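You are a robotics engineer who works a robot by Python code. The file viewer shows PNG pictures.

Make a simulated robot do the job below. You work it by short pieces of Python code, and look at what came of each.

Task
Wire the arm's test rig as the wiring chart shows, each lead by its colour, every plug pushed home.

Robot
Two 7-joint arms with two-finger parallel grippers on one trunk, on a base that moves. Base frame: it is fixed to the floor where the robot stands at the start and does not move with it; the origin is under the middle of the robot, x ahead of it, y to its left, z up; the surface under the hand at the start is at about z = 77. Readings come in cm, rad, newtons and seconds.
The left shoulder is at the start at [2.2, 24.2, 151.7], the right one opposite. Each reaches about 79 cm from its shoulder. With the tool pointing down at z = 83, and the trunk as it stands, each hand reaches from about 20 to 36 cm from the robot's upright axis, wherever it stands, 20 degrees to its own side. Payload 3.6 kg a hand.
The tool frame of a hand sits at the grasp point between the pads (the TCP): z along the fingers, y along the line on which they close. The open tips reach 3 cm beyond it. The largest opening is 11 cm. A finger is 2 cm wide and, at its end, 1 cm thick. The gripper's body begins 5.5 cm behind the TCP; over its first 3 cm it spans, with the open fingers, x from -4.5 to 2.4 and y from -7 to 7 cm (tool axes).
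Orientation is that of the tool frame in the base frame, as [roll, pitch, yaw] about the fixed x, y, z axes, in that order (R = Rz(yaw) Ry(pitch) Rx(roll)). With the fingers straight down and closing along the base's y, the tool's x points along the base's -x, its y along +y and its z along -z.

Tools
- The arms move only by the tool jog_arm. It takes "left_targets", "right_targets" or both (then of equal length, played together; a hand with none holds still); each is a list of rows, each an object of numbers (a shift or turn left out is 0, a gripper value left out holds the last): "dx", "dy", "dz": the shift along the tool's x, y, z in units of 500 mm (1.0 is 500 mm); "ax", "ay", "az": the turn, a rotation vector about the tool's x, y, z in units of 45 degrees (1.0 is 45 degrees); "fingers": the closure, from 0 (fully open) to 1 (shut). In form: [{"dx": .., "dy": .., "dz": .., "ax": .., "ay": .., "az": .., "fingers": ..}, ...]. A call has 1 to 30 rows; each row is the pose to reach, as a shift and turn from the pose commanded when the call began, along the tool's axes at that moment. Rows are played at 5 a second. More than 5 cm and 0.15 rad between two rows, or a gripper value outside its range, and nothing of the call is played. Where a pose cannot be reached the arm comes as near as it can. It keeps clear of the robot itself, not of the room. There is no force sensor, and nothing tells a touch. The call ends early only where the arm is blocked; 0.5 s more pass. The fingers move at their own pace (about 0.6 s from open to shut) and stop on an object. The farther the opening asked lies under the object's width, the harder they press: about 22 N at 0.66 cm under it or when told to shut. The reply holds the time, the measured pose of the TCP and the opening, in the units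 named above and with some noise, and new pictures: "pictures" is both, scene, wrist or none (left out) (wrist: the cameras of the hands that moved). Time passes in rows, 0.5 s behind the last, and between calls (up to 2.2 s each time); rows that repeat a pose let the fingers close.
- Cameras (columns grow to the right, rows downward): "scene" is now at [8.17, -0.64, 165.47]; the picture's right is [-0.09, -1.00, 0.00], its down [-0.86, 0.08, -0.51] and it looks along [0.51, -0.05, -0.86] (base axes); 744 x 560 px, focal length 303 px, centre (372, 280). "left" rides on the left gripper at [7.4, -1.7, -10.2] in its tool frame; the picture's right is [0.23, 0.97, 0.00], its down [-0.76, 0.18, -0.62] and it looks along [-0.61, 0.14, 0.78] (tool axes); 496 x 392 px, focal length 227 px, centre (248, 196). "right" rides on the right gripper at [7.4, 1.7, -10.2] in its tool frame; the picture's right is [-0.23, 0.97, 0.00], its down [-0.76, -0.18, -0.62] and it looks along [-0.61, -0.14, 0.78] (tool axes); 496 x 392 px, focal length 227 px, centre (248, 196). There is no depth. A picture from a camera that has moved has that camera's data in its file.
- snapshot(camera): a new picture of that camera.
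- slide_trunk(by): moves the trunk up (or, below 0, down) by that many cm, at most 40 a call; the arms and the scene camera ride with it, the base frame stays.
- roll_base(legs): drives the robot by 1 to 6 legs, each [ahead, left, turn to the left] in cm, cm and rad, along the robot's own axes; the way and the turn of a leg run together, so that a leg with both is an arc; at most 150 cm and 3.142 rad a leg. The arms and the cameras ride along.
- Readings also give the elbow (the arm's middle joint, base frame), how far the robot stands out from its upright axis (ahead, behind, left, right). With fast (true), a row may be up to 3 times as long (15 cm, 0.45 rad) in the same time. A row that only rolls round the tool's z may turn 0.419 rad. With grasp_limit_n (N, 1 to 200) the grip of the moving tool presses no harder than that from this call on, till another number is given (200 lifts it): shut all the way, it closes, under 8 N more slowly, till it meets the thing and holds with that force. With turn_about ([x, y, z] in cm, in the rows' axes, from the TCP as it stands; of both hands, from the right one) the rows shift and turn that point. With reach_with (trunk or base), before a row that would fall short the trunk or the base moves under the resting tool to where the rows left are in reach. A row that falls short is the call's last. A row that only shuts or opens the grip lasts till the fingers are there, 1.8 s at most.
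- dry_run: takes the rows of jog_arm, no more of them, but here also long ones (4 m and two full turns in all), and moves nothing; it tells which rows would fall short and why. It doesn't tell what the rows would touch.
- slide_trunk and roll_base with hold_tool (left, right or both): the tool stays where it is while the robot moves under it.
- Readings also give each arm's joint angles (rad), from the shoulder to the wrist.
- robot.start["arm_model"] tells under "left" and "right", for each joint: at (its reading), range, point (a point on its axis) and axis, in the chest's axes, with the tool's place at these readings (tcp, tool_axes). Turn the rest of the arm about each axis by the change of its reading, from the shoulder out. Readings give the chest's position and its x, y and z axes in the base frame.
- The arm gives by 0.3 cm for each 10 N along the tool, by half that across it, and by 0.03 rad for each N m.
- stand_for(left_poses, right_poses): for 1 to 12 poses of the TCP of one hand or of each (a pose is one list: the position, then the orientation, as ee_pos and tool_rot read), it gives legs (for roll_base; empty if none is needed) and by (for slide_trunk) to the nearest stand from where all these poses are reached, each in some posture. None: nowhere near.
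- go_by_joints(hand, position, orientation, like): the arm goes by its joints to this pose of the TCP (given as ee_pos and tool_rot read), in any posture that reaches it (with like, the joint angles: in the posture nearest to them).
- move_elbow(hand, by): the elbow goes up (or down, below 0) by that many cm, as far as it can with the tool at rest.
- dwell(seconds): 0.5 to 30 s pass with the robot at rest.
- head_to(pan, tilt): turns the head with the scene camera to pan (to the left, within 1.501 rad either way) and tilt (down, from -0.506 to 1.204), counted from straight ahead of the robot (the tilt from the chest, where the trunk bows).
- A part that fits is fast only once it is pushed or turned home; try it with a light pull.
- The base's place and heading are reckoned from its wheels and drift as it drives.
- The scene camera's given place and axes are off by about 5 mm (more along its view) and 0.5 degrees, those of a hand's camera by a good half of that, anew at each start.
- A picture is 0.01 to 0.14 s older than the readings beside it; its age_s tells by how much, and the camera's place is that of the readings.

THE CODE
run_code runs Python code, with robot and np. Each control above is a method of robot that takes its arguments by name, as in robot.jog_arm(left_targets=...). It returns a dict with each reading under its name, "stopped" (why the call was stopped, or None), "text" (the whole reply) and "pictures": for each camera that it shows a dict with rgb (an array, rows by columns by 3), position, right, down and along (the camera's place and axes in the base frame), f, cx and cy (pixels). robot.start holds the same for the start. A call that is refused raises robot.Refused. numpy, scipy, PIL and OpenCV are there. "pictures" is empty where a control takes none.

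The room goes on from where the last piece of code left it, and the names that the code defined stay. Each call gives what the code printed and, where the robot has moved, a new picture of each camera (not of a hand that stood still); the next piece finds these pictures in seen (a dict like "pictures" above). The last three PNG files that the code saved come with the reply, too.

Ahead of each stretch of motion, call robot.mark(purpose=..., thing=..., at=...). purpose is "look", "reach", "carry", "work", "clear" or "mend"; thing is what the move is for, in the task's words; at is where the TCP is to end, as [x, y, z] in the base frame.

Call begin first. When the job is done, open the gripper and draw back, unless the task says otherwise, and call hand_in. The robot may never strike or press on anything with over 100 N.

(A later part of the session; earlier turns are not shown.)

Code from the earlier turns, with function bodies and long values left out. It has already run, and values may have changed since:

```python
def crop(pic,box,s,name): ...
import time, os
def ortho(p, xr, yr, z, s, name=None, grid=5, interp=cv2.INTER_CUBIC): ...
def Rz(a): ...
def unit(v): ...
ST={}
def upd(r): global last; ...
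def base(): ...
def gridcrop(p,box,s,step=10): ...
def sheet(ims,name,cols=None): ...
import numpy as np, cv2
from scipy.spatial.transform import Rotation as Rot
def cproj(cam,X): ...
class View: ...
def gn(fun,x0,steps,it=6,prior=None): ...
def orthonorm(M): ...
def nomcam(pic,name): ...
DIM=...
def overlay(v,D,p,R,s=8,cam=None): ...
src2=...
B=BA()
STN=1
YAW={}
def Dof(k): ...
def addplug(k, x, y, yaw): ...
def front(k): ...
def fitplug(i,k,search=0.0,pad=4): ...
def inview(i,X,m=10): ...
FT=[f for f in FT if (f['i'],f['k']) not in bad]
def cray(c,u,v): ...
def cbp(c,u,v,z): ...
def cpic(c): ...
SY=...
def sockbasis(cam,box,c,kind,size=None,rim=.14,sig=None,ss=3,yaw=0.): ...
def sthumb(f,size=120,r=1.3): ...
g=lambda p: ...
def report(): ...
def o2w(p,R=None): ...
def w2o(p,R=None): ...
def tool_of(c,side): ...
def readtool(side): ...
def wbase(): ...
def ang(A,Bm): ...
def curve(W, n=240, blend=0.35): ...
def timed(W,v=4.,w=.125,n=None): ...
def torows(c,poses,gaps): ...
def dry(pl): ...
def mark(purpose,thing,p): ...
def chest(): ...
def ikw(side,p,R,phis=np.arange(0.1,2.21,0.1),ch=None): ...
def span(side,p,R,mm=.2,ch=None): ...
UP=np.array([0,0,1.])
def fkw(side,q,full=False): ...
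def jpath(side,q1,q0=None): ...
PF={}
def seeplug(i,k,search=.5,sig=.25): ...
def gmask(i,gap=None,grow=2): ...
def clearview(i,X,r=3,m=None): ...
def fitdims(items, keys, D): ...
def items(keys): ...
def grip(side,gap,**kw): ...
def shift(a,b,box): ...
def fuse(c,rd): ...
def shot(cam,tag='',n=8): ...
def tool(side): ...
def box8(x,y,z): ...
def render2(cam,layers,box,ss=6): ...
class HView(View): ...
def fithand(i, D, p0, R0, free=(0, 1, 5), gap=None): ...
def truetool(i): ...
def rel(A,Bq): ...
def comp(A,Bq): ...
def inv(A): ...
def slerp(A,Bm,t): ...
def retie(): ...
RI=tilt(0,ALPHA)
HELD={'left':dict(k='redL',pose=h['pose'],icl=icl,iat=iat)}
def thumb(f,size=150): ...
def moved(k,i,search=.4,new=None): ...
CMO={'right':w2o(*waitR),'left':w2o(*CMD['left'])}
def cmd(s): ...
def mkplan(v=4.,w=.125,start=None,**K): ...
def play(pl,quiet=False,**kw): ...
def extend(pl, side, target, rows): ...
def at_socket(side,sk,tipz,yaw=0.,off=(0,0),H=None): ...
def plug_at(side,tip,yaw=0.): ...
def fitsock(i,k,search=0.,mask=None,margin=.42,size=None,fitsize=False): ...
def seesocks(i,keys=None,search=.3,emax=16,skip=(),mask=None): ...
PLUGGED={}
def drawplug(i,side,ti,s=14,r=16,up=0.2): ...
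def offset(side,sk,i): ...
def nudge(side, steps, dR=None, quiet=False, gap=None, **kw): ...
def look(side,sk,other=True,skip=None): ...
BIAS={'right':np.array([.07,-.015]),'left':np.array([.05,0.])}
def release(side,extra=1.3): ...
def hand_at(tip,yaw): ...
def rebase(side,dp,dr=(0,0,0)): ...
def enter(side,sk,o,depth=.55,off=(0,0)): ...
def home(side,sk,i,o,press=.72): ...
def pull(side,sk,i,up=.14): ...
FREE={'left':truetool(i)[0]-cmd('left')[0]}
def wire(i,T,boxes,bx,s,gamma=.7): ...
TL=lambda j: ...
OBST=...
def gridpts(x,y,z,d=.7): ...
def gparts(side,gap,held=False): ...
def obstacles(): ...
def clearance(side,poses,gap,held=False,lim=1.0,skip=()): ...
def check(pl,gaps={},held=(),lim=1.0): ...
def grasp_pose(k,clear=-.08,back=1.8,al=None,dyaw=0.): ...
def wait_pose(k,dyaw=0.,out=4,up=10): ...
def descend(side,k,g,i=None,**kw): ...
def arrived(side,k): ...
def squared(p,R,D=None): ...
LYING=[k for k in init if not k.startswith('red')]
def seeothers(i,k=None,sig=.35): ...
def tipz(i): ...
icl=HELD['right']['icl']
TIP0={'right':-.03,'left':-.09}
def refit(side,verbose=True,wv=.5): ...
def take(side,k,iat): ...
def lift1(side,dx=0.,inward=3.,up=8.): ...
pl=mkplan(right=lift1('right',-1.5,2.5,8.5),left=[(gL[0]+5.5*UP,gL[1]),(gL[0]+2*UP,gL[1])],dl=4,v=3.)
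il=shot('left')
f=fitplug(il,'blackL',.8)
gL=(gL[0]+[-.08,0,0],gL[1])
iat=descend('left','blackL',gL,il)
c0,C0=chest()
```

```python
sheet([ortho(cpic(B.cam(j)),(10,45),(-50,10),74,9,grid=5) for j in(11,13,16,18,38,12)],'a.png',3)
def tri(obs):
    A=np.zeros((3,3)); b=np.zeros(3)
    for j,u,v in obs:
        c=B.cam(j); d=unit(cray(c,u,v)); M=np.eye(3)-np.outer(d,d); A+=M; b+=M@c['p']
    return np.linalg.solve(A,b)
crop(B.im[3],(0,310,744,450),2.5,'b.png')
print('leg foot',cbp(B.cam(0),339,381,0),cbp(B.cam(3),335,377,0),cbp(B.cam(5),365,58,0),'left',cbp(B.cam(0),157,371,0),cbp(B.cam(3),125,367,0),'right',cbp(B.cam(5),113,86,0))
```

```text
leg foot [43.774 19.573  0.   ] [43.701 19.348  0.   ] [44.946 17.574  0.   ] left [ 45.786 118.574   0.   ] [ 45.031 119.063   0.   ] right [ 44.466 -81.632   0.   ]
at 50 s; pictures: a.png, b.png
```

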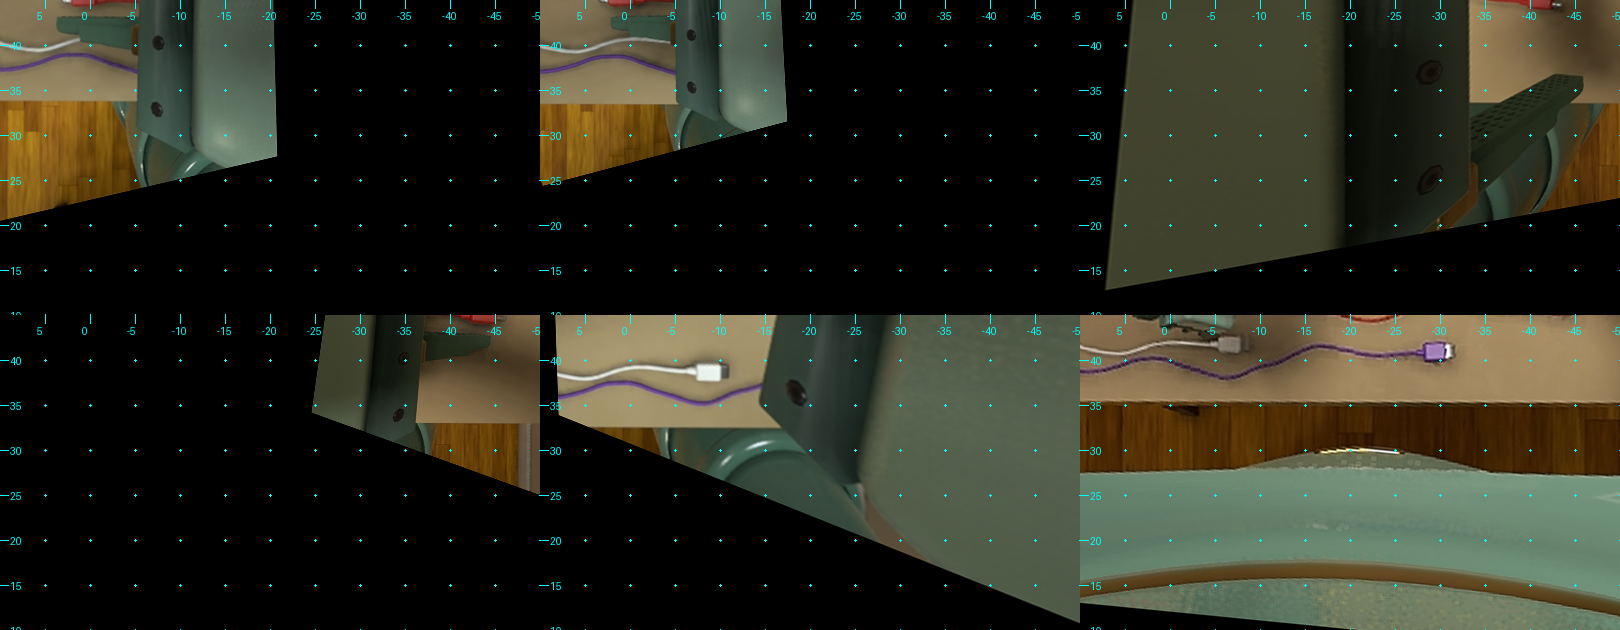

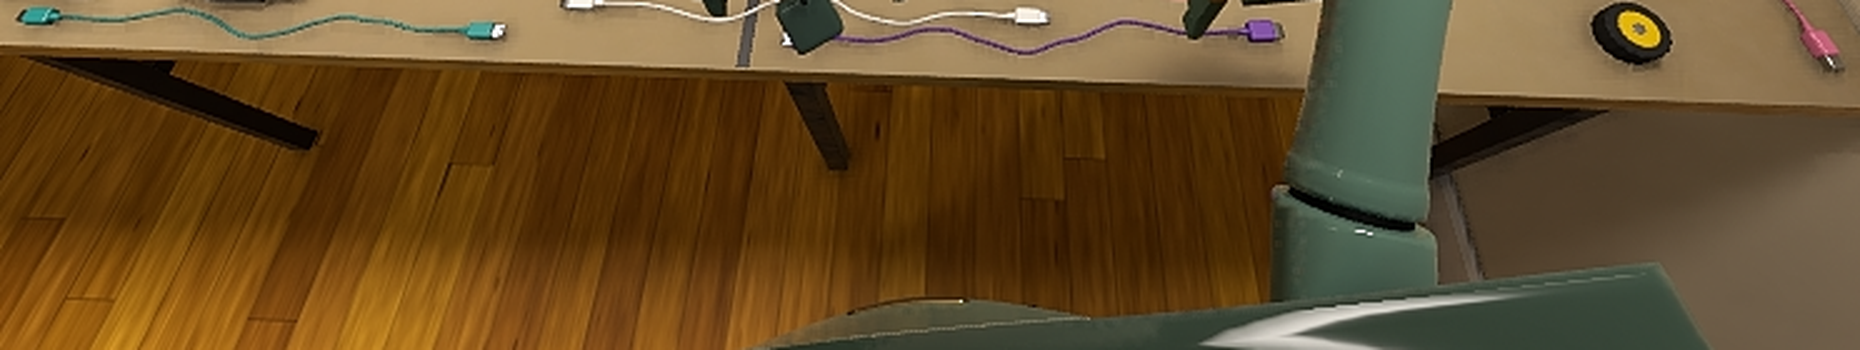

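```python
BIAS['right']=np.array([.11,-.015]); BIAS['left']=np.array([.13,0.]); TIP0={'right':0.,'left':-.01}
def T2(b): return np.array([b[0],b[1],0.]),Rz(b[2])
def roll(targets,hold=None):
    global STN
    b0=base(); legs=[]; cur=b0.copy()
    for X,Y,h in targets:
        o=w2o([X,Y,0]); ho=h-B[('st',STN)][2]; d=Rz(-cur[2])[:2,:2]@(o[:2]-cur[:2]); t=ho-cur[2]
        if abs(t)>1e-6: d=Rz(-t/2)[:2,:2]@d*(t/2)/np.sin(t/2)
        legs.append([float(d[0]),float(d[1]),float(t)]); cur=np.r_[o[:2],ho]
    r=upd(robot.roll_base(legs=legs,**({'hold_tool':hold} if hold else {}))); b1=base(); M=comp(T2(b1),inv(T2(b0)))
    for s in CMO:
        if hold not in(s,'both'): CMO[s]=comp(M,CMO[s])
    old=STN; STN=max(k[1] for k in B.idx if k[0]=='st' and k[1]!='tool')+1; B.add(('st',STN),B[('st',old)].copy()); dist=np.linalg.norm(b1[:2]-b0[:2])
    for j,sg in enumerate((.3+.02*dist,.3+.02*dist,.006+.0003*dist)): B.tie((('st',STN),j),[(('st',STN),j,1),(('st',old),j,-1)],0,sg)
    print('legs',np.round(legs,2).tolist(),'base',wbase().round(3),'t',ST['time']); return r
def register(cams=('scene','left','right'),search=.6):
    ids=[shot(c) for c in cams]; n=[]
    for sr in(search,.2):
        for i in ids:
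            for key in [k for k in B.obs if k[0]==i]: B.obs.pop(key)
            seesocks(i,search=sr)
        B.solve(it=4,cov=False,verbose=False)
        for key in [k for k in B.obs if k[0] in ids and np.linalg.norm(B.e[k])>1.0]: B.obs.pop(key)
    B.solve(it=3,verbose=False)
    print('st',B[('st',STN)].round(4),B.sd(('st',STN)).round(3),'base',wbase().round(3),[(i,len([k for k in B.obs if k[0]==i]),np.round(np.median([np.linalg.norm(B.e[k]) for k in B.obs if k[0]==i] or [0]),2)) for i in ids]); return ids
pl=mkplan(left=lift1('left',-1.5,2.5,8.5)); assert check(pl,held=('left',))
mark('carry','black lead to SUPPLY 5 V and DISPLAY POWER',at_socket('right','S_5',1.2)[0]); play(pl)
roll([(14,-9.5,0)]); ids=register()
for s,j in zip(('left','right'),ids[1:]): T=truetool(j); print(s,T[0]-cmd(s)[0],Rot.from_matrix(T[1]@cmd(s)[1].T).as_rotvec())
```

```text
left clear {('fing', 'table'): (0.67, 0), ('fing', 'board'): (0.99, 0), ('plug', 'table'): (0.72, 0)} span 0.1-2.1
  hands apart 8.2
12 rows: every row is in reach
left at [ 54.48 -11.26  88.05] err [ 0.15 -0.05 -0.03] [0.001 0.    0.002] gap 1.1 q [ 1.21  0.36 -1.85  1.73  1.33 -1.78  1.25] elb [ 45.  11. 116.] t 53.0
legs [[1.09, 11.9, 0.01]] base [14.368 -9.594  0.002] t 54.8
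st [-0.151  0.     0.125] [0.09  0.112 0.001] base [14.22  -9.589  0.002] [(44, 12, np.float64(0.04)), (45, 0, np.float64(0.0)), (46, 7, np.float64(0.05))]
left [-0.104 -0.174 -0.051] [ 0.003  0.003 -0.002]
right [-0.265 -0.028  0.088] [ 0.002 -0.     0.   ]
at 55 s; pictures: scene, right, left
```

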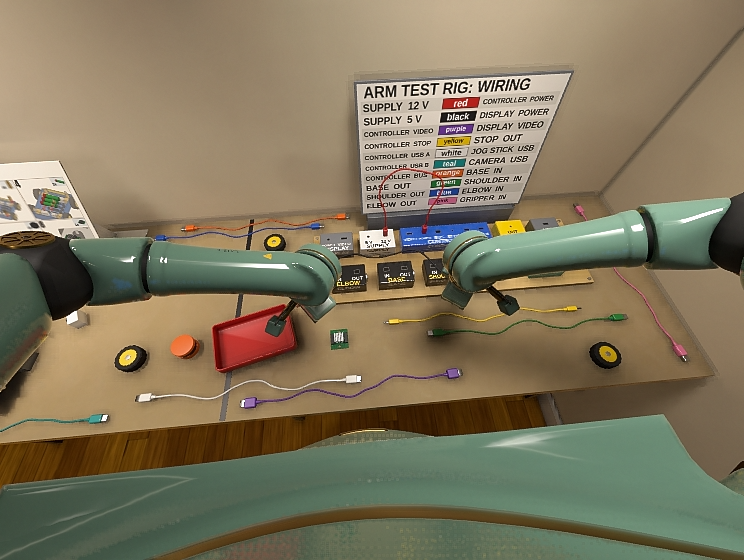

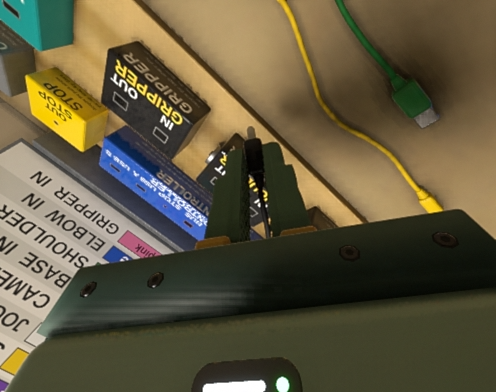

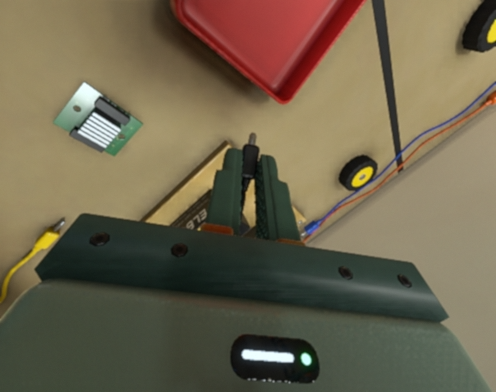

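```python
for s in CMO: rebase(s,[-.2,-.07,0])
refit('left'); refit('right')
def sidepose(side,sk,dx=-6.2,dy=16,z=4.7,yaw=35):
    sg=1 if side=='left' else -1; return B[sk]+[dx,sg*dy,z],-sg*np.radians(yaw)
hov=at_socket('right','S_5',1.1,off=BIAS['right']); wL=plug_at('left',*sidepose('left','S_5')); c=cmd('right')
pl=mkplan(right=[(hov[0]+[-7,-1,3.5],slerp(c[1],hov[1],.9)),(hov[0]+[-.5,0,1.6],hov[1]),hov],left=[(wL[0]*.5+cmd('left')[0]*.5+[0,0,1.5],slerp(cmd('left')[1],wL[1],.5)),wL],v=3.5)
assert check(pl,held=('left','right')); play(pl)
def sideview(side,sk,i):
    other='left' if side=='right' else 'right'; j=shot(other,'side'); seesocks(j,skip=(sk,)); B.solve(it=3,cov=False,verbose=False)
    c=B.cam(j); d=B[sk]-c['p']; print('side n',len([k for k in B.obs if k[0]==j]),'px per cm in X',(cproj(c,B[sk]+[.5,0,2])-cproj(c,B[sk]+[-.5,0,2])).round(1),'now',offset(side,sk,i)[0].round(3))
    sheet([drawplug(j,side,i,20,14),drawplug(i,side,i,10,28,-.2)],'a.png'); return j
i,o,R=look('right','S_5',skip=()); j=sideview('right','S_5',i)
```

```text
left blackL tipz -0.028 0.005 fit [ 0.127 -0.028  0.001] e 5.0 y 0.028 skew -0.001 depth -2.237 axial 3.361
right blackR tipz 0.091 0.0 fit [ 0.081 -0.032 -0.011] e 5.3 y 0.032 skew 0.011 depth -2.237 axial 3.415
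  left clear {} span 0.1-2.2
  right clear {} span 0.1-2.2
  hands apart 8.6
13 rows: every row is in reach
left at [67.3   3.11 90.7 ] err [ 0.05 -0.07 -0.16] [ 0.004 -0.003 -0.003] gap 1.1 q [ 1.04  0.69 -1.56  1.62  0.7  -0.65  0.92] elb [ 40.  32. 115.] t 58.0
right at [ 73.1  -14.13  87.57] err [-0.08 -0.05  0.25] [-0.003  0.     0.004] gap 1.09 q [ 1.08  0.16 -1.66  1.12  0.57 -1.14  1.81] elb [ 45. -36. 113.] t 58.0
47 tip-socket [ 0.074 -0.041  1.297] axis [-0.    -0.003 -1.   ] yaw 0.004 n 5 res [0.04 0.06 0.04 0.06 0.  ] cmd-true [ 0.058  0.034 -0.201]
side n 8 px per cm in X [6.1 3.1] now [ 0.079 -0.04   1.295]
at 58 s; pictures: scene, right, left, a.png
```

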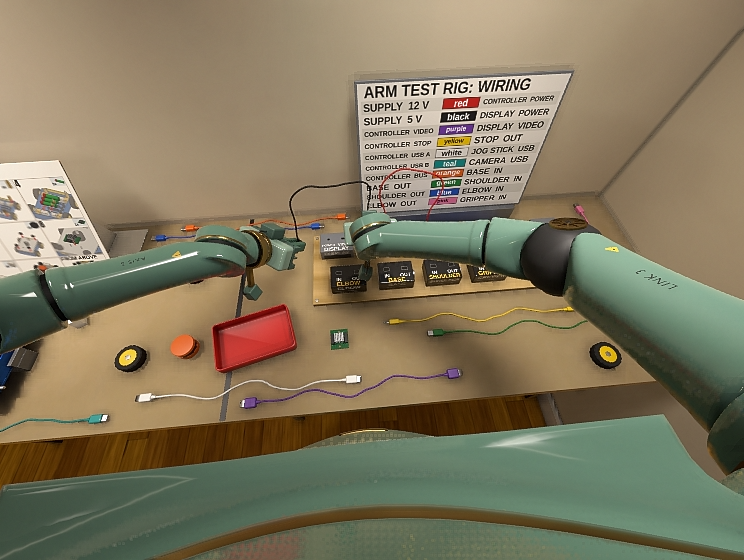

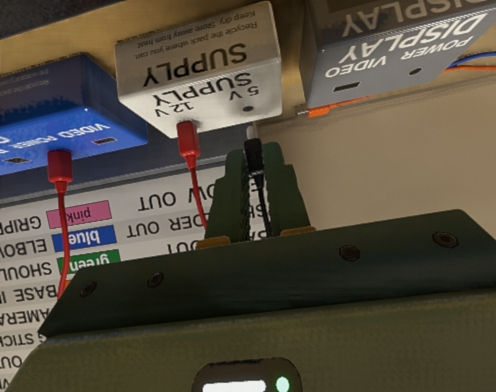

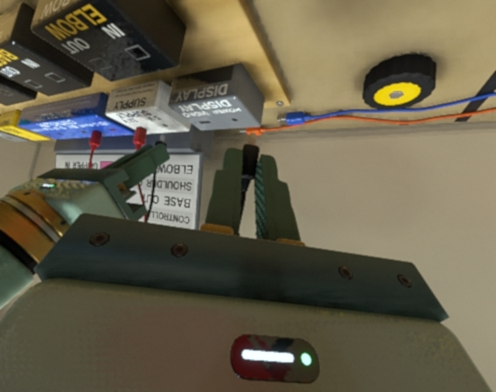

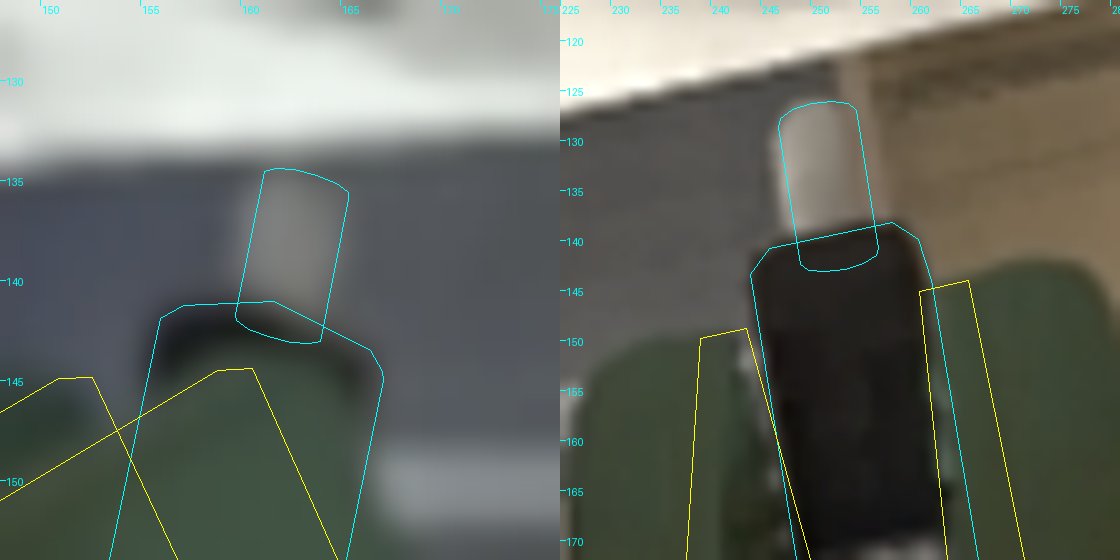

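```python
Y0={'right':0.,'left':.025}
def refit(side,verbose=True,wv=.5):
    h=HELD[side]; k=h['k']; D=Dof(k); T=truetool(h['icl']); p,R=squared(*rel(T,(front(k),Rz(YAW[k]))))
    tz=wv*tipz(h['icl'])+(1-wv)*TIP0[side]; corner=np.array([-B['fing'][0],0,B['fing'][2]])
    p=p+R[:,2]*(D['T']/2-tz+h.get('dd',0)-(p-corner)@R[:,2]); p[1]=Y0[side]
    f=fithand(h['icl'],D,p,R); h['fit']=f; q,Q=f['pose']; h['pose']=(p+R[:,0]*f['y'][0],R)
    if verbose: print(side,k,'tipz',tipz(h['iat']).round(3),tipz(h['icl']).round(3),'fit',f['y'].round(3),'e',f['e'].round(1),'y',q[1].round(3),'skew',Q[1,0].round(3),'depth',(q@Q[:,2]).round(3),'axial',(q@Q[:,0]).round(3))
refit('right'); refit('left')
def insert(side,sk,i,off=(0,0),depth=.55,press=.72):
    D=Dof(HELD[side]['k']); FREE[side]=truetool(i)[0]-cmd(side)[0]; o=offset(side,sk,i)[0]
    i,o,R=enter(side,sk,o,depth,np.array(off)); ok=False
    if o[2]<-.17:
        i,o,R=home(side,sk,i,o,press); z=o[2]
        if z<-D['nl']+.14:
            i,o,R=pull(side,sk,i); ok=abs(o[2]-z)<.04
    print('HOME' if ok else 'NOT HOME'); drawplug(i,side,i,9,28,-.5).save('a.png')
    if ok: PLUGGED[sk]=HELD[side]['k'].rstrip('LR2'); SEAT.append((side,sk,o.copy()))
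    return i,o,ok
SEAT=[]
mark('work','black lead into SUPPLY 5 V',at_socket('right','S_5',-.95)[0])
i,o,ok=insert('right','S_5',i)
```

```text
right blackR tipz 0.09 -0.001 fit [ 0.078 -0.034 -0.013] e 5.3 y 0.034 skew 0.013 depth -2.234 axial 3.413
left blackL tipz -0.03 0.003 fit [ 0.128 -0.003  0.002] e 5.0 y 0.028 skew -0.002 depth -2.234 axial 3.357
49 tip-socket [ 0.061 -0.    -0.348] axis [ 0.004 -0.018 -1.   ] yaw 0.002 n 4 res [0.03 0.01 0.06 0.1 ] cmd-true [ 0.219 -0.001 -0.389]
50 tip-socket [ 0.077 -0.01  -0.897] axis [ 0.011 -0.017 -1.   ] yaw 0.002 n 5 res [0.02 0.06 0.05 0.1  0.  ] cmd-true [ 0.289  0.021 -0.924]
51 tip-socket [ 0.06  -0.009 -0.892] axis [ 0.    -0.015 -1.   ] yaw 0.003 n 5 res [0.03 0.05 0.16 0.16 0.05] cmd-true [ 0.029  0.047 -0.087]
HOME
at 61 s; pictures: scene, right, a.png
```

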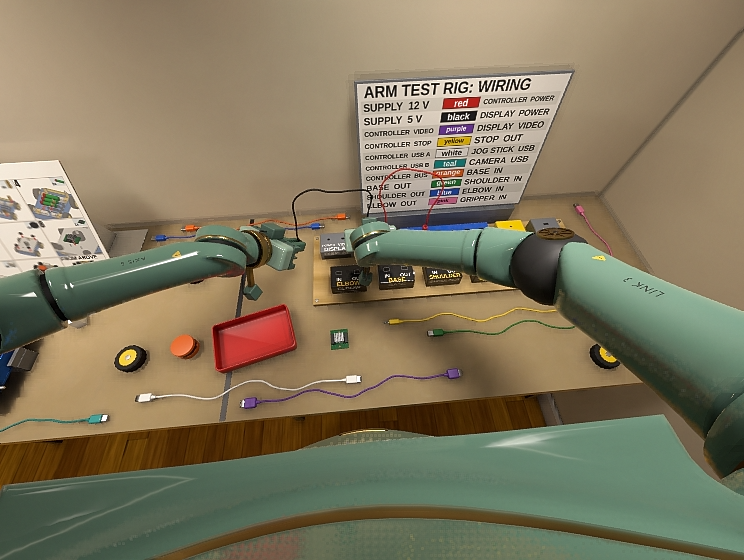

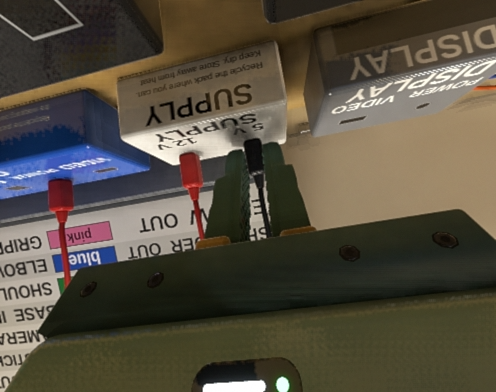

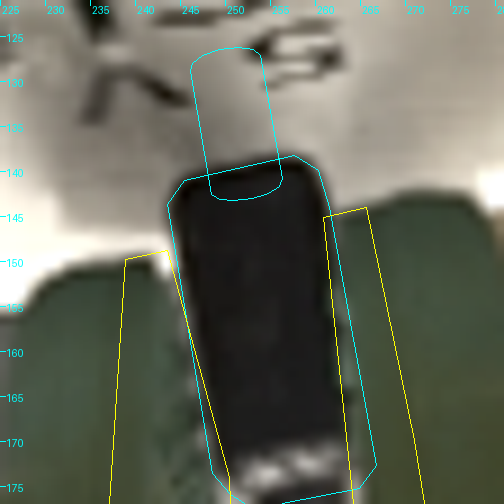

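```python
BIAS['right']=np.array([.07,-.01]); BIAS['left']=np.array([.08,0.])
for k in('purpleL','purpleR'): YAW[k]=float(np.median([f['x'][2] for f in FT+list(PF.values()) if f['k']==k and f['e']<9 and f['pxcm']>4])); print(k,B[k],YAW[k])
def back(side,d=4.5):
    c=cmd(side); return (c[0]-d*c[1][:,2]+[0,0,.4],c[1])
wR=wait_pose('purpleR'); hov=at_socket('left','D_POW',1.0,off=BIAS['left'])
def mk(): return mkplan(right=[back('right'),wR],left=[(hov[0]+[-1,.8,2.2],slerp(cmd('left')[1],hov[1],.85)),hov],dl=5,v=3.5)
assert check(mk(),{'right':2.4},held=('left',))
mark('clear','black lead in SUPPLY 5 V',wR[0]); release('right')
mark('carry','black lead to DISPLAY POWER',hov[0]); pl=mk(); pl['right']['gaps'][6:]=[3.4]*(len(pl['right']['gaps'])-6); play(pl)
i,o,R=look('left','D_POW',skip=()); drawplug(i,'left',i,9,28,-.2).save('a.png')
```

```text
purpleL [38.055 13.313 77.549] 1.6027467329329617
purpleR [ 40.034 -29.064  77.559] -1.5039835290547319
  left clear {('plug', 'boxD'): (0.97, 18)} span 0.1-2.2
  right clear {('fing', 'plugS_5'): (0.57, 0)} span 0.9-2.0
  hands apart 8.6
19 rows: every row is in reach
gap 2.38
left at [73.2  -3.8  87.12] err [ 0.01  0.03 -0.03] [ 0.001  0.003 -0.003] gap 1.1 q [ 0.89  0.18 -1.32  1.14  0.41 -1.14  1.57] elb [ 42.  18. 109.] t 66.6
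right at [ 40.04 -30.86  89.91] err [-0.13  0.12  0.1 ] [ 0.006  0.    -0.002] gap 3.41 q [ 1.4   0.67 -2.2   2.26  1.43 -1.67  0.66] elb [ 44. -51. 122.] t 66.6
52 tip-socket [ 0.034 -0.021  0.946] axis [-0.003  0.001 -1.   ] yaw -0.004 n 2 res [0.04 0.05] cmd-true [0.028 0.009 0.047]
at 67 s; pictures: scene, right, left, a.png
```

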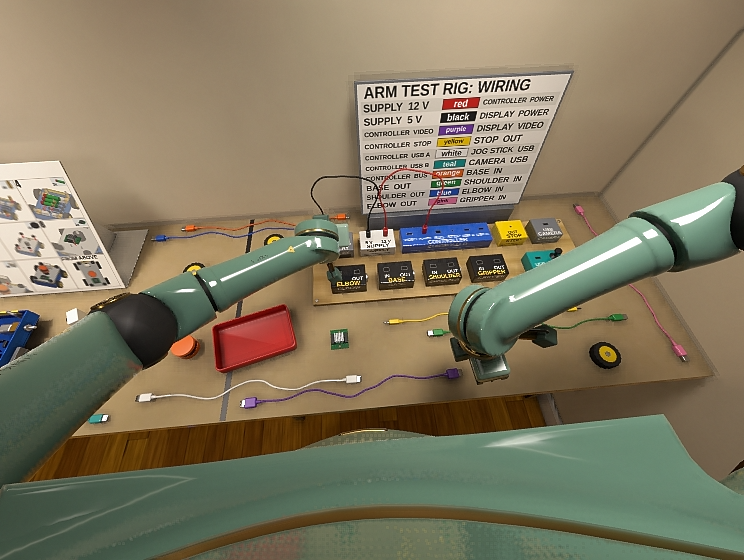

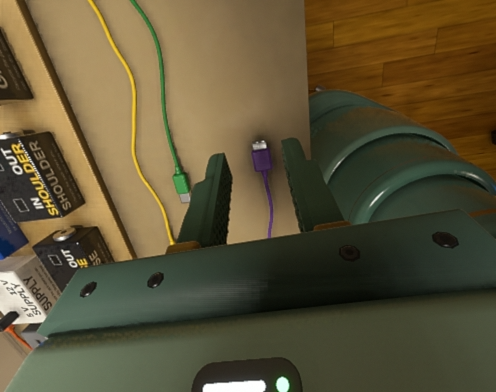

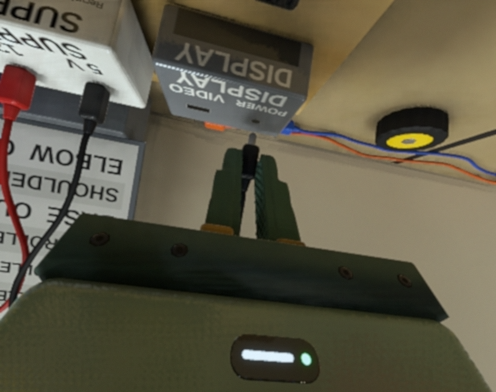

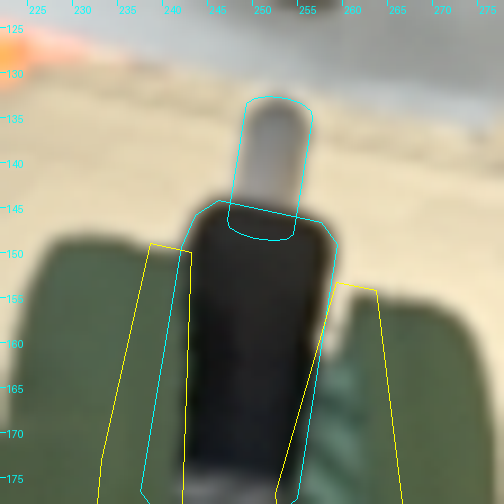

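```python
src5=r'''
import scipy.sparse.linalg as spl
LM={}
def patch(i,X,a,b,hs,res,mask=None):
    c=B.cam(i) if not isinstance(i,dict) else i
    s=np.arange(-hs[0],hs[0]+1e-6,res); t=np.arange(-hs[1],hs[1]+1e-6,res); G=X+s[None,:,None]*a+t[:,None,None]*b
    uv=(cproj(c,G)-.5).astype(np.float32); H,W=c['rgb'].shape[:2]
    if uv.min()<1 or uv[...,0].max()>W-2 or uv[...,1].max()>H-2 or (X-c['p'])@c['R'][:,2]<3: return None
    if mask is not None and not mask[uv[...,1].astype(int),uv[...,0].astype(int)].all(): return None
    x0,y0=max(int(uv[...,0].min())-3,0),max(int(uv[...,1].min())-3,0); sub=c['rgb'][y0:int(uv[...,1].max())+4,x0:int(uv[...,0].max())+4].astype(np.float32).mean(2)
    return cv2.remap(np.log(sub+25),uv[...,0]-x0,uv[...,1]-y0,cv2.INTER_CUBIC)
def foot(c,X,a,b):
    J=np.stack([cproj(c,X+.05*v)-cproj(c,X-.05*v) for v in(a,b)],1)*10; Ji=np.linalg.inv(J); return Ji@Ji.T*(c['sig']**2+.15),np.linalg.svd(J)[1]
def ablur(I,C,res):
    C=C/res**2+.3*np.eye(2); r=int(min(2.5*np.sqrt(np.linalg.eigvalsh(C).max())+1,12)); y,x=np.mgrid[-r:r+1,-r:r+1]; P=np.stack([x,y],-1)
    K=np.exp(-.5*np.einsum('...i,ij,...j',P,np.linalg.inv(C),P)); return cv2.filter2D(I,-1,(K/K.sum()).astype(np.float32),borderType=cv2.BORDER_REFLECT)
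def hp(I,res): return I-cv2.GaussianBlur(I,(0,0),.3/res)
def occluded(c,X):
    d=X-c['p']; T=c['p']+d*np.linspace(.1,1-.5/np.linalg.norm(d),70)[:,None]
    for n,b in obstacles().items():
        if n.startswith(('box','plug','stick')):
            b=np.array(b); 
            if np.any(np.all((T>b[:,0]+.1)&(T<b[:,1]-.1),1)): return True
    return False
def track(i,key,mask,search=.25,c=None):
    L=LM[key]; c=c or B.cam(i); X=B[key]; a,b=L['a'],L['b']; n=np.cross(a,b); d=unit(c['p']-X)
    if d@n<.22 or not inview(i,X,6): return None
    C1,sv=foot(c,X,a,b); r=B.cam(L['ref']); C0,sv0=foot(r,X,a,b)
    if sv[1]<2.6 or occluded(c,X): return None
    res=.05*L['sc']; m=int(np.ceil(search/res)); hs=np.array(L['hs'])
    I=patch(c,X,a,b,hs+m*res,res,mask)
    if I is None: return None
    d0=cray(r,*L['uv']); X0=r['p']+d0*((X-r['p'])@n)/(d0@n); T=patch(r,X0,a,b,hs+m*res,res)
    if T is None: return None
    I=hp(ablur(I,C0,res),res/L['sc']); T=hp(ablur(T,C1,res),res/L['sc'])[m:-m,m:-m]
    S=cv2.matchTemplate(I,T,cv2.TM_CCOEFF_NORMED); y,x=np.unravel_index(S.argmax(),S.shape)
    if S[y,x]<.9 or min(x,y)==0 or x==S.shape[1]-1 or y==S.shape[0]-1: return None
    Q=S[y-1:y+2,x-1:x+2].astype(float); g=np.array([Q[1,2]-Q[1,0],Q[2,1]-Q[0,1]])/2; hx=(Q[2,2]+Q[0,0]-Q[0,2]-Q[2,0])/4
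    Hh=np.array([[Q[1,2]+Q[1,0]-2*Q[1,1],hx],[hx,Q[2,1]+Q[0,1]-2*Q[1,1]]]); e=-np.linalg.solve(Hh,g)
    if np.abs(e).max()>1.2: return None
    s=(np.array([x,y])-m+e)*res; return cproj(c,X+a*s[0]+b*s[1]),S[y,x]
def seemarks(i,search=.25):
    m=gmask(i); c=B.cam(i); n=0
    for key,L in LM.items():
        if L['ref']==i: continue
        t=track(i,key,m,search,c)
        if t is not None: B.obs[(i,key)]=(*t[0],.2 if t[1]>.95 else .3); n+=1
    return n
def addmark(X,a,b,hs,refs,tie=None,sc=1,minscore=.012):
    best=None; X=np.array(X,float); n=np.cross(a,b)
    for j in refs:
        c=B.cam(j)
        if unit(c['p']-X)@n<.25 or not inview(j,X,8) or occluded(c,X): continue
        P=patch(c,X,a,b,np.array(hs)+.35,.05*sc,MASKS[j])
        if P is None: continue
        q=foot(c,X,a,b)[1][1]/c['sig']**.5
        if best is None or q>best[0]: best=(q,j,P)
    if best is None: return
    P=hp(cv2.GaussianBlur(best[2],(0,0),1.5),.05)[7:-7,7:-7]; gy,gx=np.gradient(P); sco=np.sqrt(np.linalg.eigvalsh(np.cov([gx.ravel(),gy.ravel()]))[0])
    if sco<minscore: return
    key=('M',len(LM)); uv=cproj(B.cam(best[1]),X); LM[key]=dict(a=np.array(a,float),b=np.array(b,float),hs=hs,ref=best[1],uv=uv,sc=sc)
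    B.add(key,X,[.6,.6,.6]); B.obs[(best[1],key)]=(*uv,.15)
    if tie: B.tie(('t',key),[(key,tie[0],1),(tie[1],0,-1)]+([('rows',2,X[1]+30)] if tie[0]==0 else []),0,.04)
    return key
'''
open('lm.py','w').write(src5); exec(src5)
exec(src2.replace("H=(Js.T@Js+A.T@A).toarray()+1e-6*np.eye(n)","H=(Js.T@Js+A.T@A+1e-6*sp.eye(n)).tocsc()").replace("np.linalg.solve(H,g)","spl.spsolve(H,g)").replace("np.linalg.inv(H)","np.linalg.inv(H.toarray())")); B.__class__=BA
refs=[11,16,20,21,31,32,37,38,41,46,47,48,52]; MASKS={j:gmask(j) for j in refs}
PL0=dict(PLUGGED); B.add('xb',71.5,.3); B.add('xf',61.15,.3); ex,ey,ez=np.eye(3); t0=time.time()
for n_,b in OBST.items():
    if not n_.startswith('box'): continue
    (x0,x1),(y0,y1),_=b; bk=x0>70; ny=int(round((y1-y0-1)/2.3))
    for y in np.linspace(y0+1.6,y1-1.6,ny):
        addmark((x0+1.35,y,B['zb'][0]),ex,ey,(.8,1.),refs,(2,'zb'))
        addmark((x0+.05,y,80.75),ez,ey,(.6,1.),refs,(0,'xb' if bk else 'xf'),minscore=.008)
print(len(LM),time.time()-t0)
use=[j for j,c in enumerate(B.im) if c['st']!='tool' and (c['name']!='scene' or j in(3,6,12,17,44)) and j not in(24,25,26,27,28,30,34,35,49,50)]
print([(j,seemarks(j,.3)) for j in use],time.time()-t0)
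B.solve(it=5); report(); print(B['xb'],B['xf'],time.time()-t0); print(offset('left','D_POW',52)[0],B.sd(('im',52)))
```

```text
56 0.8739814758300781
[(1, 1), (2, 2), (3, 0), (4, 0), (5, 0), (6, 0), (7, 3), (8, 0), (11, 1), (12, 1), (13, 0), (14, 0), (15, 0), (16, 1), (17, 0), (18, 0), (19, 0), (20, 1), (21, 13), (23, 13), (29, 13), (31, 13), (32, 11), (33, 13), (36, 10), (37, 2), (38, 8), (39, 3), (40, 3), (41, 6), (42, 5), (43, 6), (44, 0), (45, 0), (46, 9), (47, 2), (48, 10), (51, 10), (52, 4)] 3.317518711090088
BA obs 621 median px 0.057 bad []
zt [77.053] [0.04]
zb [81.828] [0.027]
rows [75.239 64.873 -0.004] [0.029 0.025 0.001]
fing [0.95  5.619 2.986] [0.014 0.018 0.041]
('cam', 'right') [-0.487 -0.01   0.522 -0.003  0.001  0.002  0.001] [0.019 0.025 0.029 0.001 0.001 0.001 0.001]
('cam', 'left') [ 0.003 -0.083 -0.37  -0.    -0.002  0.005  0.001] [0.018 0.025 0.03  0.001 0.001 0.    0.001]
('cam', 'scene') [ 0.363 -0.851  0.277 -0.005 -0.003  0.004  0.001] [0.092 0.117 0.146 0.002 0.001 0.001 0.002]
[71.453] [61.074] 3.5520410537719727
[ 0.079 -0.028  0.926] [0.032 0.025 0.034 0.001 0.001 0.001]
at 67 s; pictures: none, as the robot has not moved
```

```python
_seesocks=seesocks
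def seesocks(i,keys=None,search=.3,**kw):
    fs=_seesocks(i,keys,search,**kw)
    if B.im[i]['name']!='scene': seemarks(i,max(search,.25))
    return fs
def look(side,sk,skip=None):
    i=shot(side,sk); seesocks(i,search=.25,skip=(sk,) if skip is None else skip); B.solve(it=3,cov=False,verbose=False)
    if skip is not None:
        seesocks(i,search=.15,skip=skip); B.solve(it=3,cov=False,verbose=False); refit(side,False)
    o,R=offset(side,sk,i); ks=[k for k in B.obs if k[0]==i]; e=[np.linalg.norm(B.e[k]) for k in ks] or [9]
    print(i,'tip-socket',o.round(3),'axis',R[:2,0].round(3),'yaw',np.arctan2(-R[1,2],-R[0,2]).round(3),'n',sum(k[1] in SY for k in ks),len(ks),'res',np.round([np.median(e),max(e)],2),'cmd-true',(cmd(side)[0]-truetool(i)[0]).round(3))
    return i,o,R
refit('left'); print(offset('left','D_POW',i)[0], len([k for k in B.obs if k[0]==i]))
mark('work','black lead into DISPLAY POWER',at_socket('left','D_POW',-.95)[0])
i,o,ok=insert('left','D_POW',i)
```

```text
left blackL tipz -0.017 -0.003 fit [0.132 0.002 0.004] e 5.0 y 0.023 skew -0.004 depth -2.229 axial 3.353
[ 0.075 -0.028  0.929] 9
53 tip-socket [ 0.085  0.006 -0.351] axis [-0.001 -0.   ] yaw -0.006 n 1 9 res [0.04 0.12] cmd-true [ 0.067 -0.001 -0.135]
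54 tip-socket [ 0.11   0.01  -0.907] axis [0.012 0.001] yaw -0.005 n 1 8 res [0.07 0.14] cmd-true [ 0.219  0.001 -0.648]
55 tip-socket [ 0.091  0.015 -0.9  ] axis [0. 0.] yaw -0.005 n 1 5 res [0.07 0.11] cmd-true [-0.066 -0.006  0.164]
HOME
at 70 s; pictures: scene, left, a.png
```

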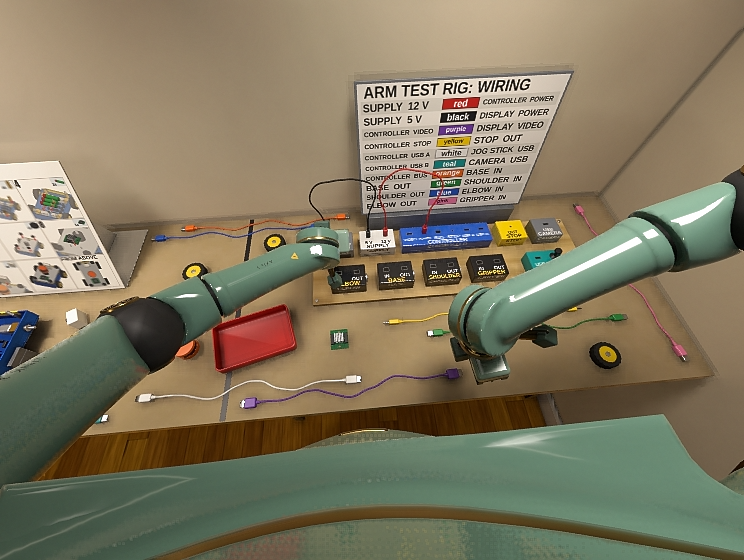

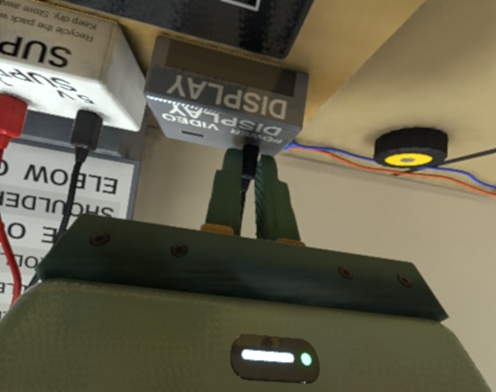

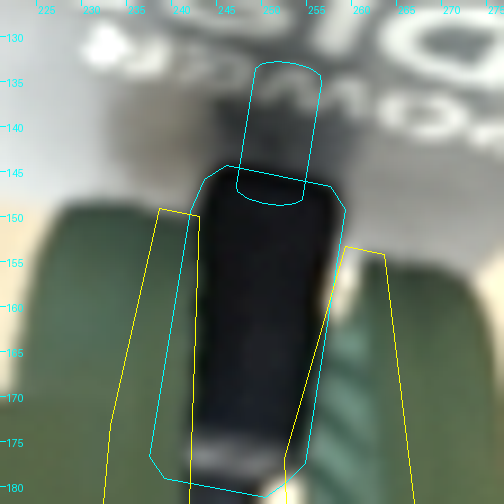

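```python
BIAS['left']=np.array([.085,.008])
ir=shot('right'); f=seeplug(ir,'purpleR',.3); seesocks(ir); seeothers(ir,'purpleR'); B.solve(it=3,cov=False); YAW['purpleR']=f['x'][2]
def grasp_rows(pl,side,g,e=(0,0,.1)):
    t=(g[0]-np.array(e),g[1]); return extend(pl,side,t,[.6,1])
gR=grasp_pose('purpleR',clear=-.12); wL=wait_pose('purpleL')
def mk():
    pl=mkplan(left=[back('left'),wL],right=[(gR[0]+4.5*UP,gR[1]),(gR[0]+.6*UP,gR[1])],gr=3.4,dr=7); pl['left']['gaps'][6:]=[3.4]*(len(pl['left']['gaps'])-6); return grasp_rows(pl,'right',gR,(-.05,.08,.1))
assert check(mk(),{'left':2.4})
mark('clear','black lead in DISPLAY POWER',wL[0]); release('left')
mark('reach','purple lead, right plug',gR[0]); play(mk())
iat=arrived('right','purpleR'); il=shot('left'); f2=seeplug(il,'purpleL',.3)
d,e=fitdims(items([(iat,'purpleR'),(ir,'purpleR'),(5,'purpleR'),(il,'purpleL')]),['L','W','T','nl','nw','r','rd'],DIM['hdmi']); print({k:float(v) for k,v in d.items()},e)
f=PF[(iat,'purpleR')]; overlay(f['v'],f['D'],*f['pose'],s=9).save('a.png')
```

```text
56 purpleR fit-pred [ 0.01 -0.06] yaw -1.521 e 4.1
BA obs 651 median px 0.057 bad []
  left clear {('fing', 'plugD_POW'): (0.65, 0)} span -
  right clear {('fing', 'table'): (-0.2, 19)} span 1.3-1.9
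  hands apart 14.4
20 rows: every row is in reach
gap 2.41
left at [38.13 15.18 89.93] err [ 0.13 -0.07  0.12] [ 0.002 -0.001  0.001] gap 3.38 q [ 0.98  0.93 -1.76  2.32  1.43 -1.98  0.63] elb [ 35.  38. 116.] t 75.0
right at [ 39.79 -27.03  79.79] err [-0.2   0.05  0.13] [-0.002 -0.002  0.001] gap 3.41 q [ 1.06  0.14 -2.23  1.58  1.78 -2.16  0.97] elb [ 44. -36. 111.] t 75.0
57 purpleR fit-pred [-0.11 -0.13] yaw -1.535 e 5.1
tip over table -0.121 true-cmd [-0.12  0.1   0.07] plug in tool [ 0.78 -0.01  3.84]
58 purpleL fit-pred [0.1  0.09] yaw 1.603 e 5.1
{'L': 2.252, 'W': 1.875, 'T': 0.921, 'nl': 0.765, 'nw': 1.462, 'r': 0.234, 'rd': 0.762} 4.81944072518838
at 75 s; pictures: scene, right, left, a.png
```

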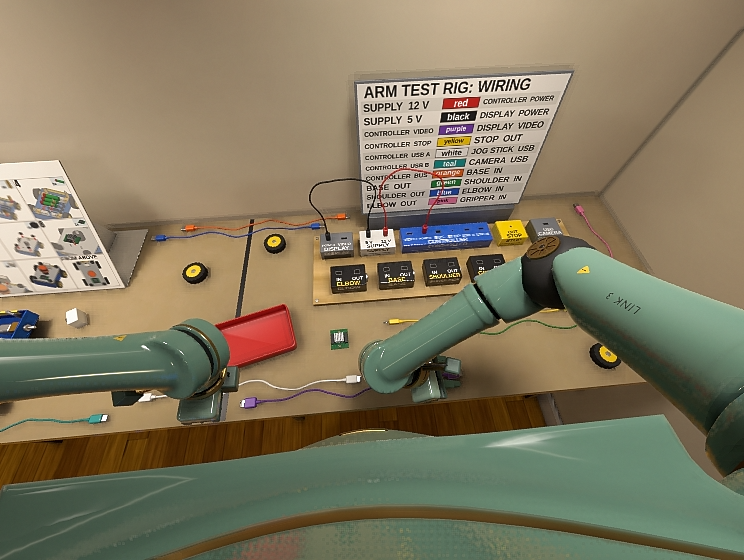

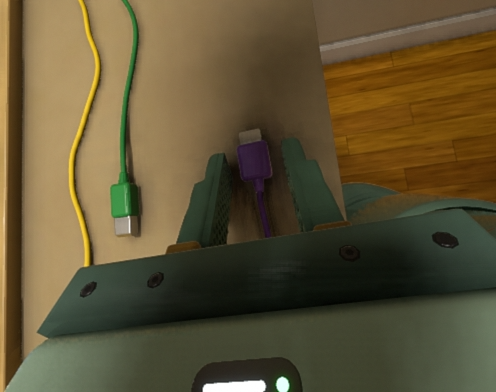

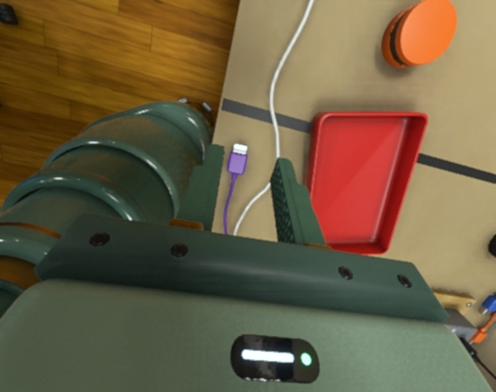

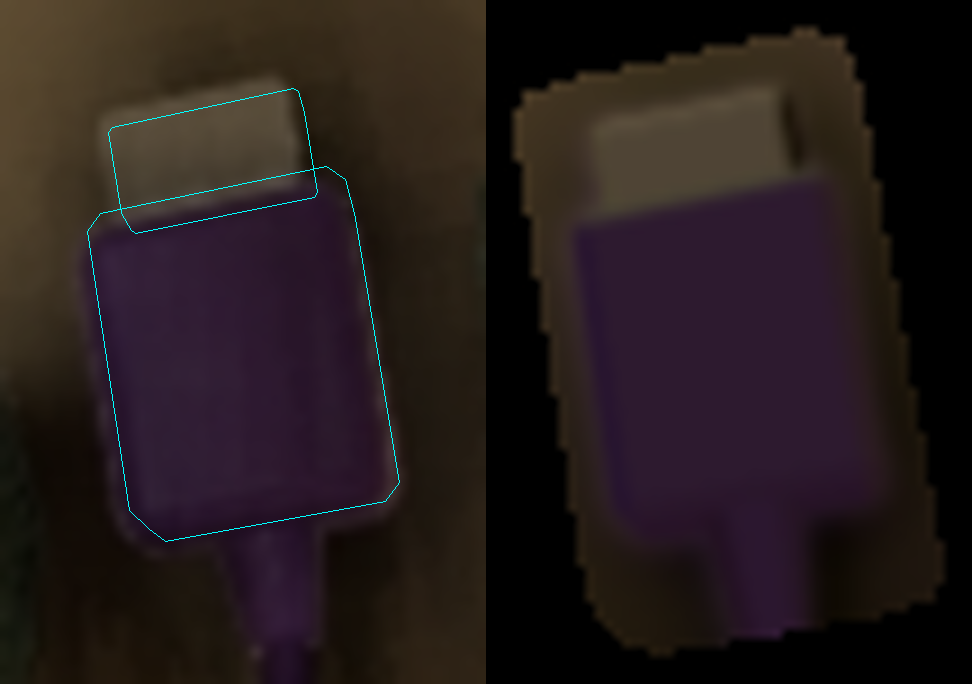

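```python
DIM['hdmi'].update(L=2.3,W=1.95,T=.95,nl=.82,nw=1.42,r=.24,rd=.75); retie()
im=take('right','purpleR',iat)
def bright(i,bx,s):
    rgb=B.im[i]['rgb']; sub=rgb[bx[1]:bx[3],bx[0]:bx[2]]; g=230/np.percentile(sub,99); return gridcrop(np.clip(255*(rgb*g/255.)**.7,0,255).astype(np.uint8),bx,s,10)
icl=HELD['right']['icl']; print(shift(B.im[iat]['rgb'],B.im[icl]['rgb'],(95,170,150,245)),shift(B.im[iat]['rgb'],B.im[icl]['rgb'],(50,10,150,110)))
sheet([bright(iat,(225,120,285,200),9),bright(icl,(225,120,285,200),9),bright(ir,(240,130,285,190),12)],'a.png')
```

```text
right gap 1.92 t 75.5
right purpleR tipz -0.119 -0.048 fit [ 0.006 -0.093 -0.034] e 3.8 y 0.093 skew 0.034 depth -2.277 axial 3.256
(array([ 0.08, -0.27], dtype=float32), 0.992) (array([ 0.14, -0.21], dtype=float32), 0.99)
at 76 s; pictures: scene, right, a.png
```

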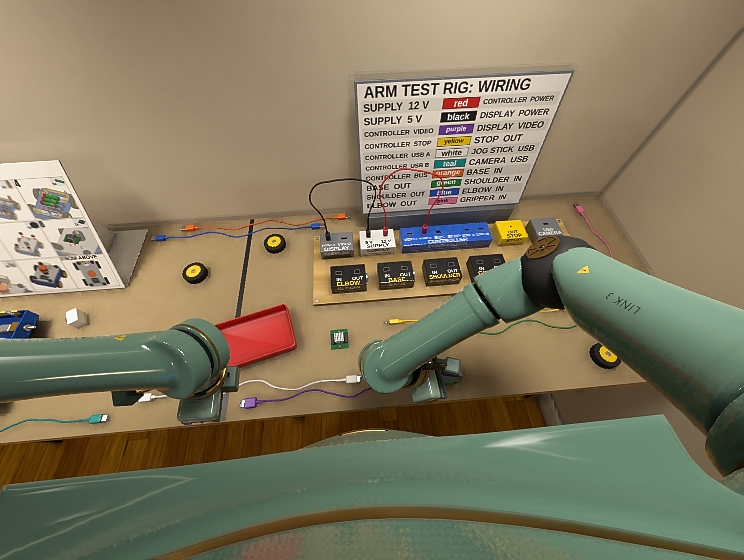

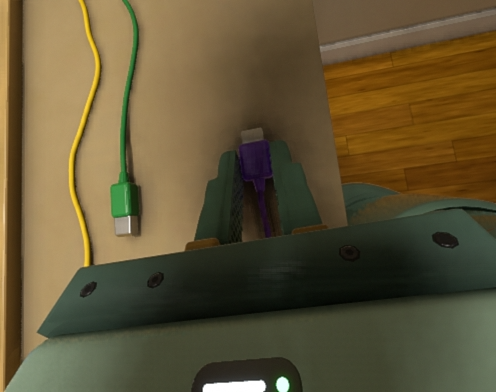

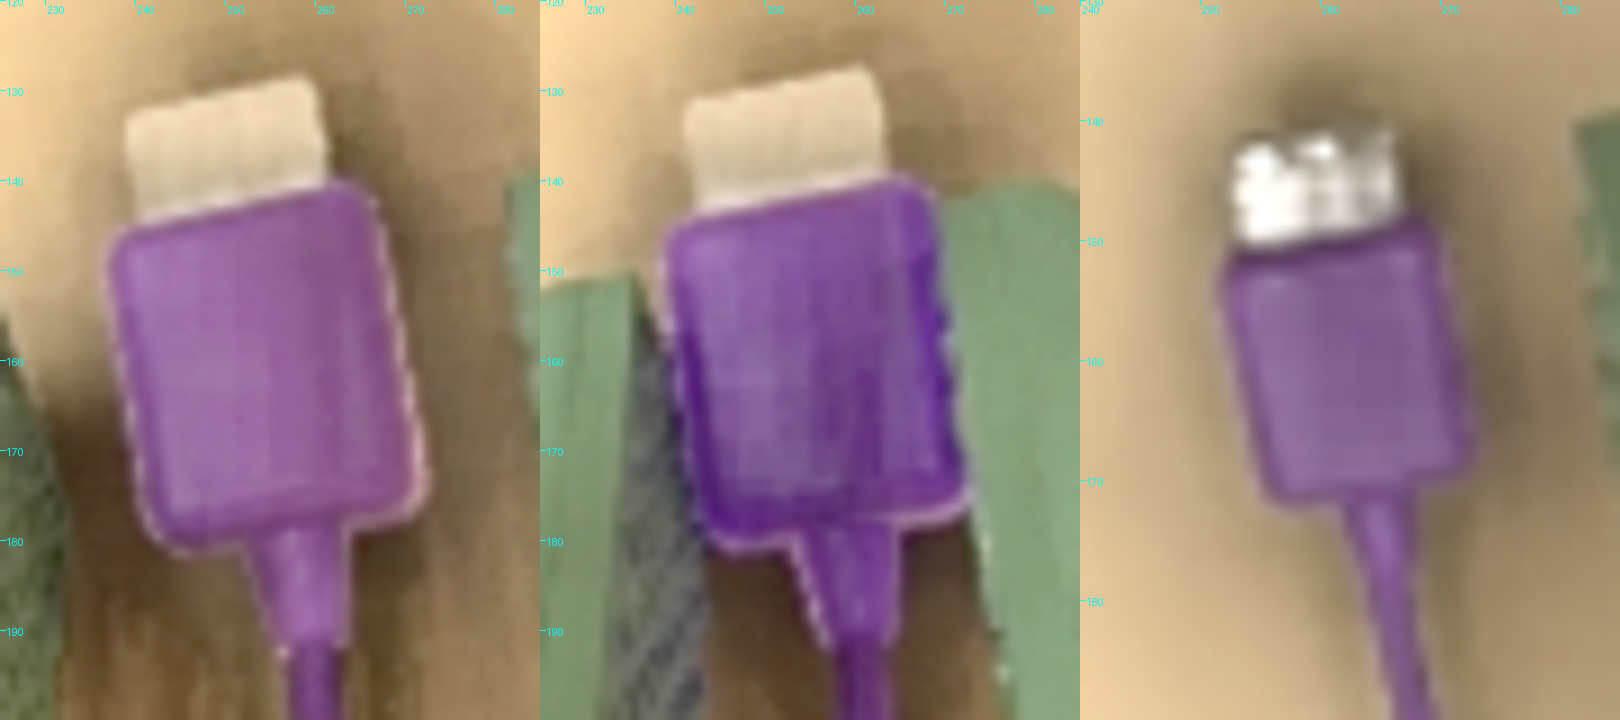

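```python
DIM['hdmi'].update(W=1.9,nl=.85,nw=1.4); YAW['purpleL']=f2['x'][2]
gL=grasp_pose('purpleL',clear=-.12)
pl=mkplan(right=lift1('right',4,2.5,8),left=[(gL[0]+5*UP,gL[1]),(gL[0]+2*UP,gL[1])],dl=4,v=3.)
assert check(pl,held=('right',))
mark('reach','purple lead, left plug',gL[0]); play(pl)
il=shot('left'); f=fitplug(il,'purpleL',.8); print(f['x'],B['purpleL'],YAW['purpleL'],f['e']); seesocks(il); ir=shot('right'); seesocks(ir); seeothers(ir); B.solve(it=3,cov=False)
refit('right'); h=fithand(ir,Dof('purpleR'),*HELD['right']['pose']); print(h['y'],h['e'])
sheet([thumb(f,400),overlay(h['v'],h['D'],*h['pose'],s=7),drawplug(ir,'right',ir,7,32,-.6)],'a.png')
```

```text
left clear {} span 1.4-1.9
  right clear {('fing', 'table'): (0.51, 0), ('plug', 'table'): (0.54, 0)} span 0.1-2.0
  hands apart 7.5
12 rows: every row is in reach
left at [38.08 11.23 81.75] err [-0.05 -0.04 -0.03] [ 0.006  0.    -0.001] gap 3.38 q [ 0.98  0.34 -2.07  1.74  1.82 -2.39  1.13] elb [ 41.  22. 110.] t 78.4
right at [ 43.88 -24.44  87.8 ] err [-0.12  0.14  0.14] [ 0.001 -0.001  0.004] gap 1.92 q [ 1.21  0.5  -2.04  2.12  1.28 -1.9   1.66] elb [ 44. -46. 116.] t 78.4
[38.147 13.234  1.729] [38.062 13.337 77.543] 1.602637810216655 8.446939353232823
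BA obs 667 median px 0.057 bad []
right purpleR tipz -0.122 -0.052 fit [-0.005 -0.071 -0.026] e 3.7 y 0.071 skew 0.026 depth -2.276 axial 3.242
[ 0.017 -0.078 -0.029] 6.39665203111494
at 78 s; pictures: scene, right, left
```

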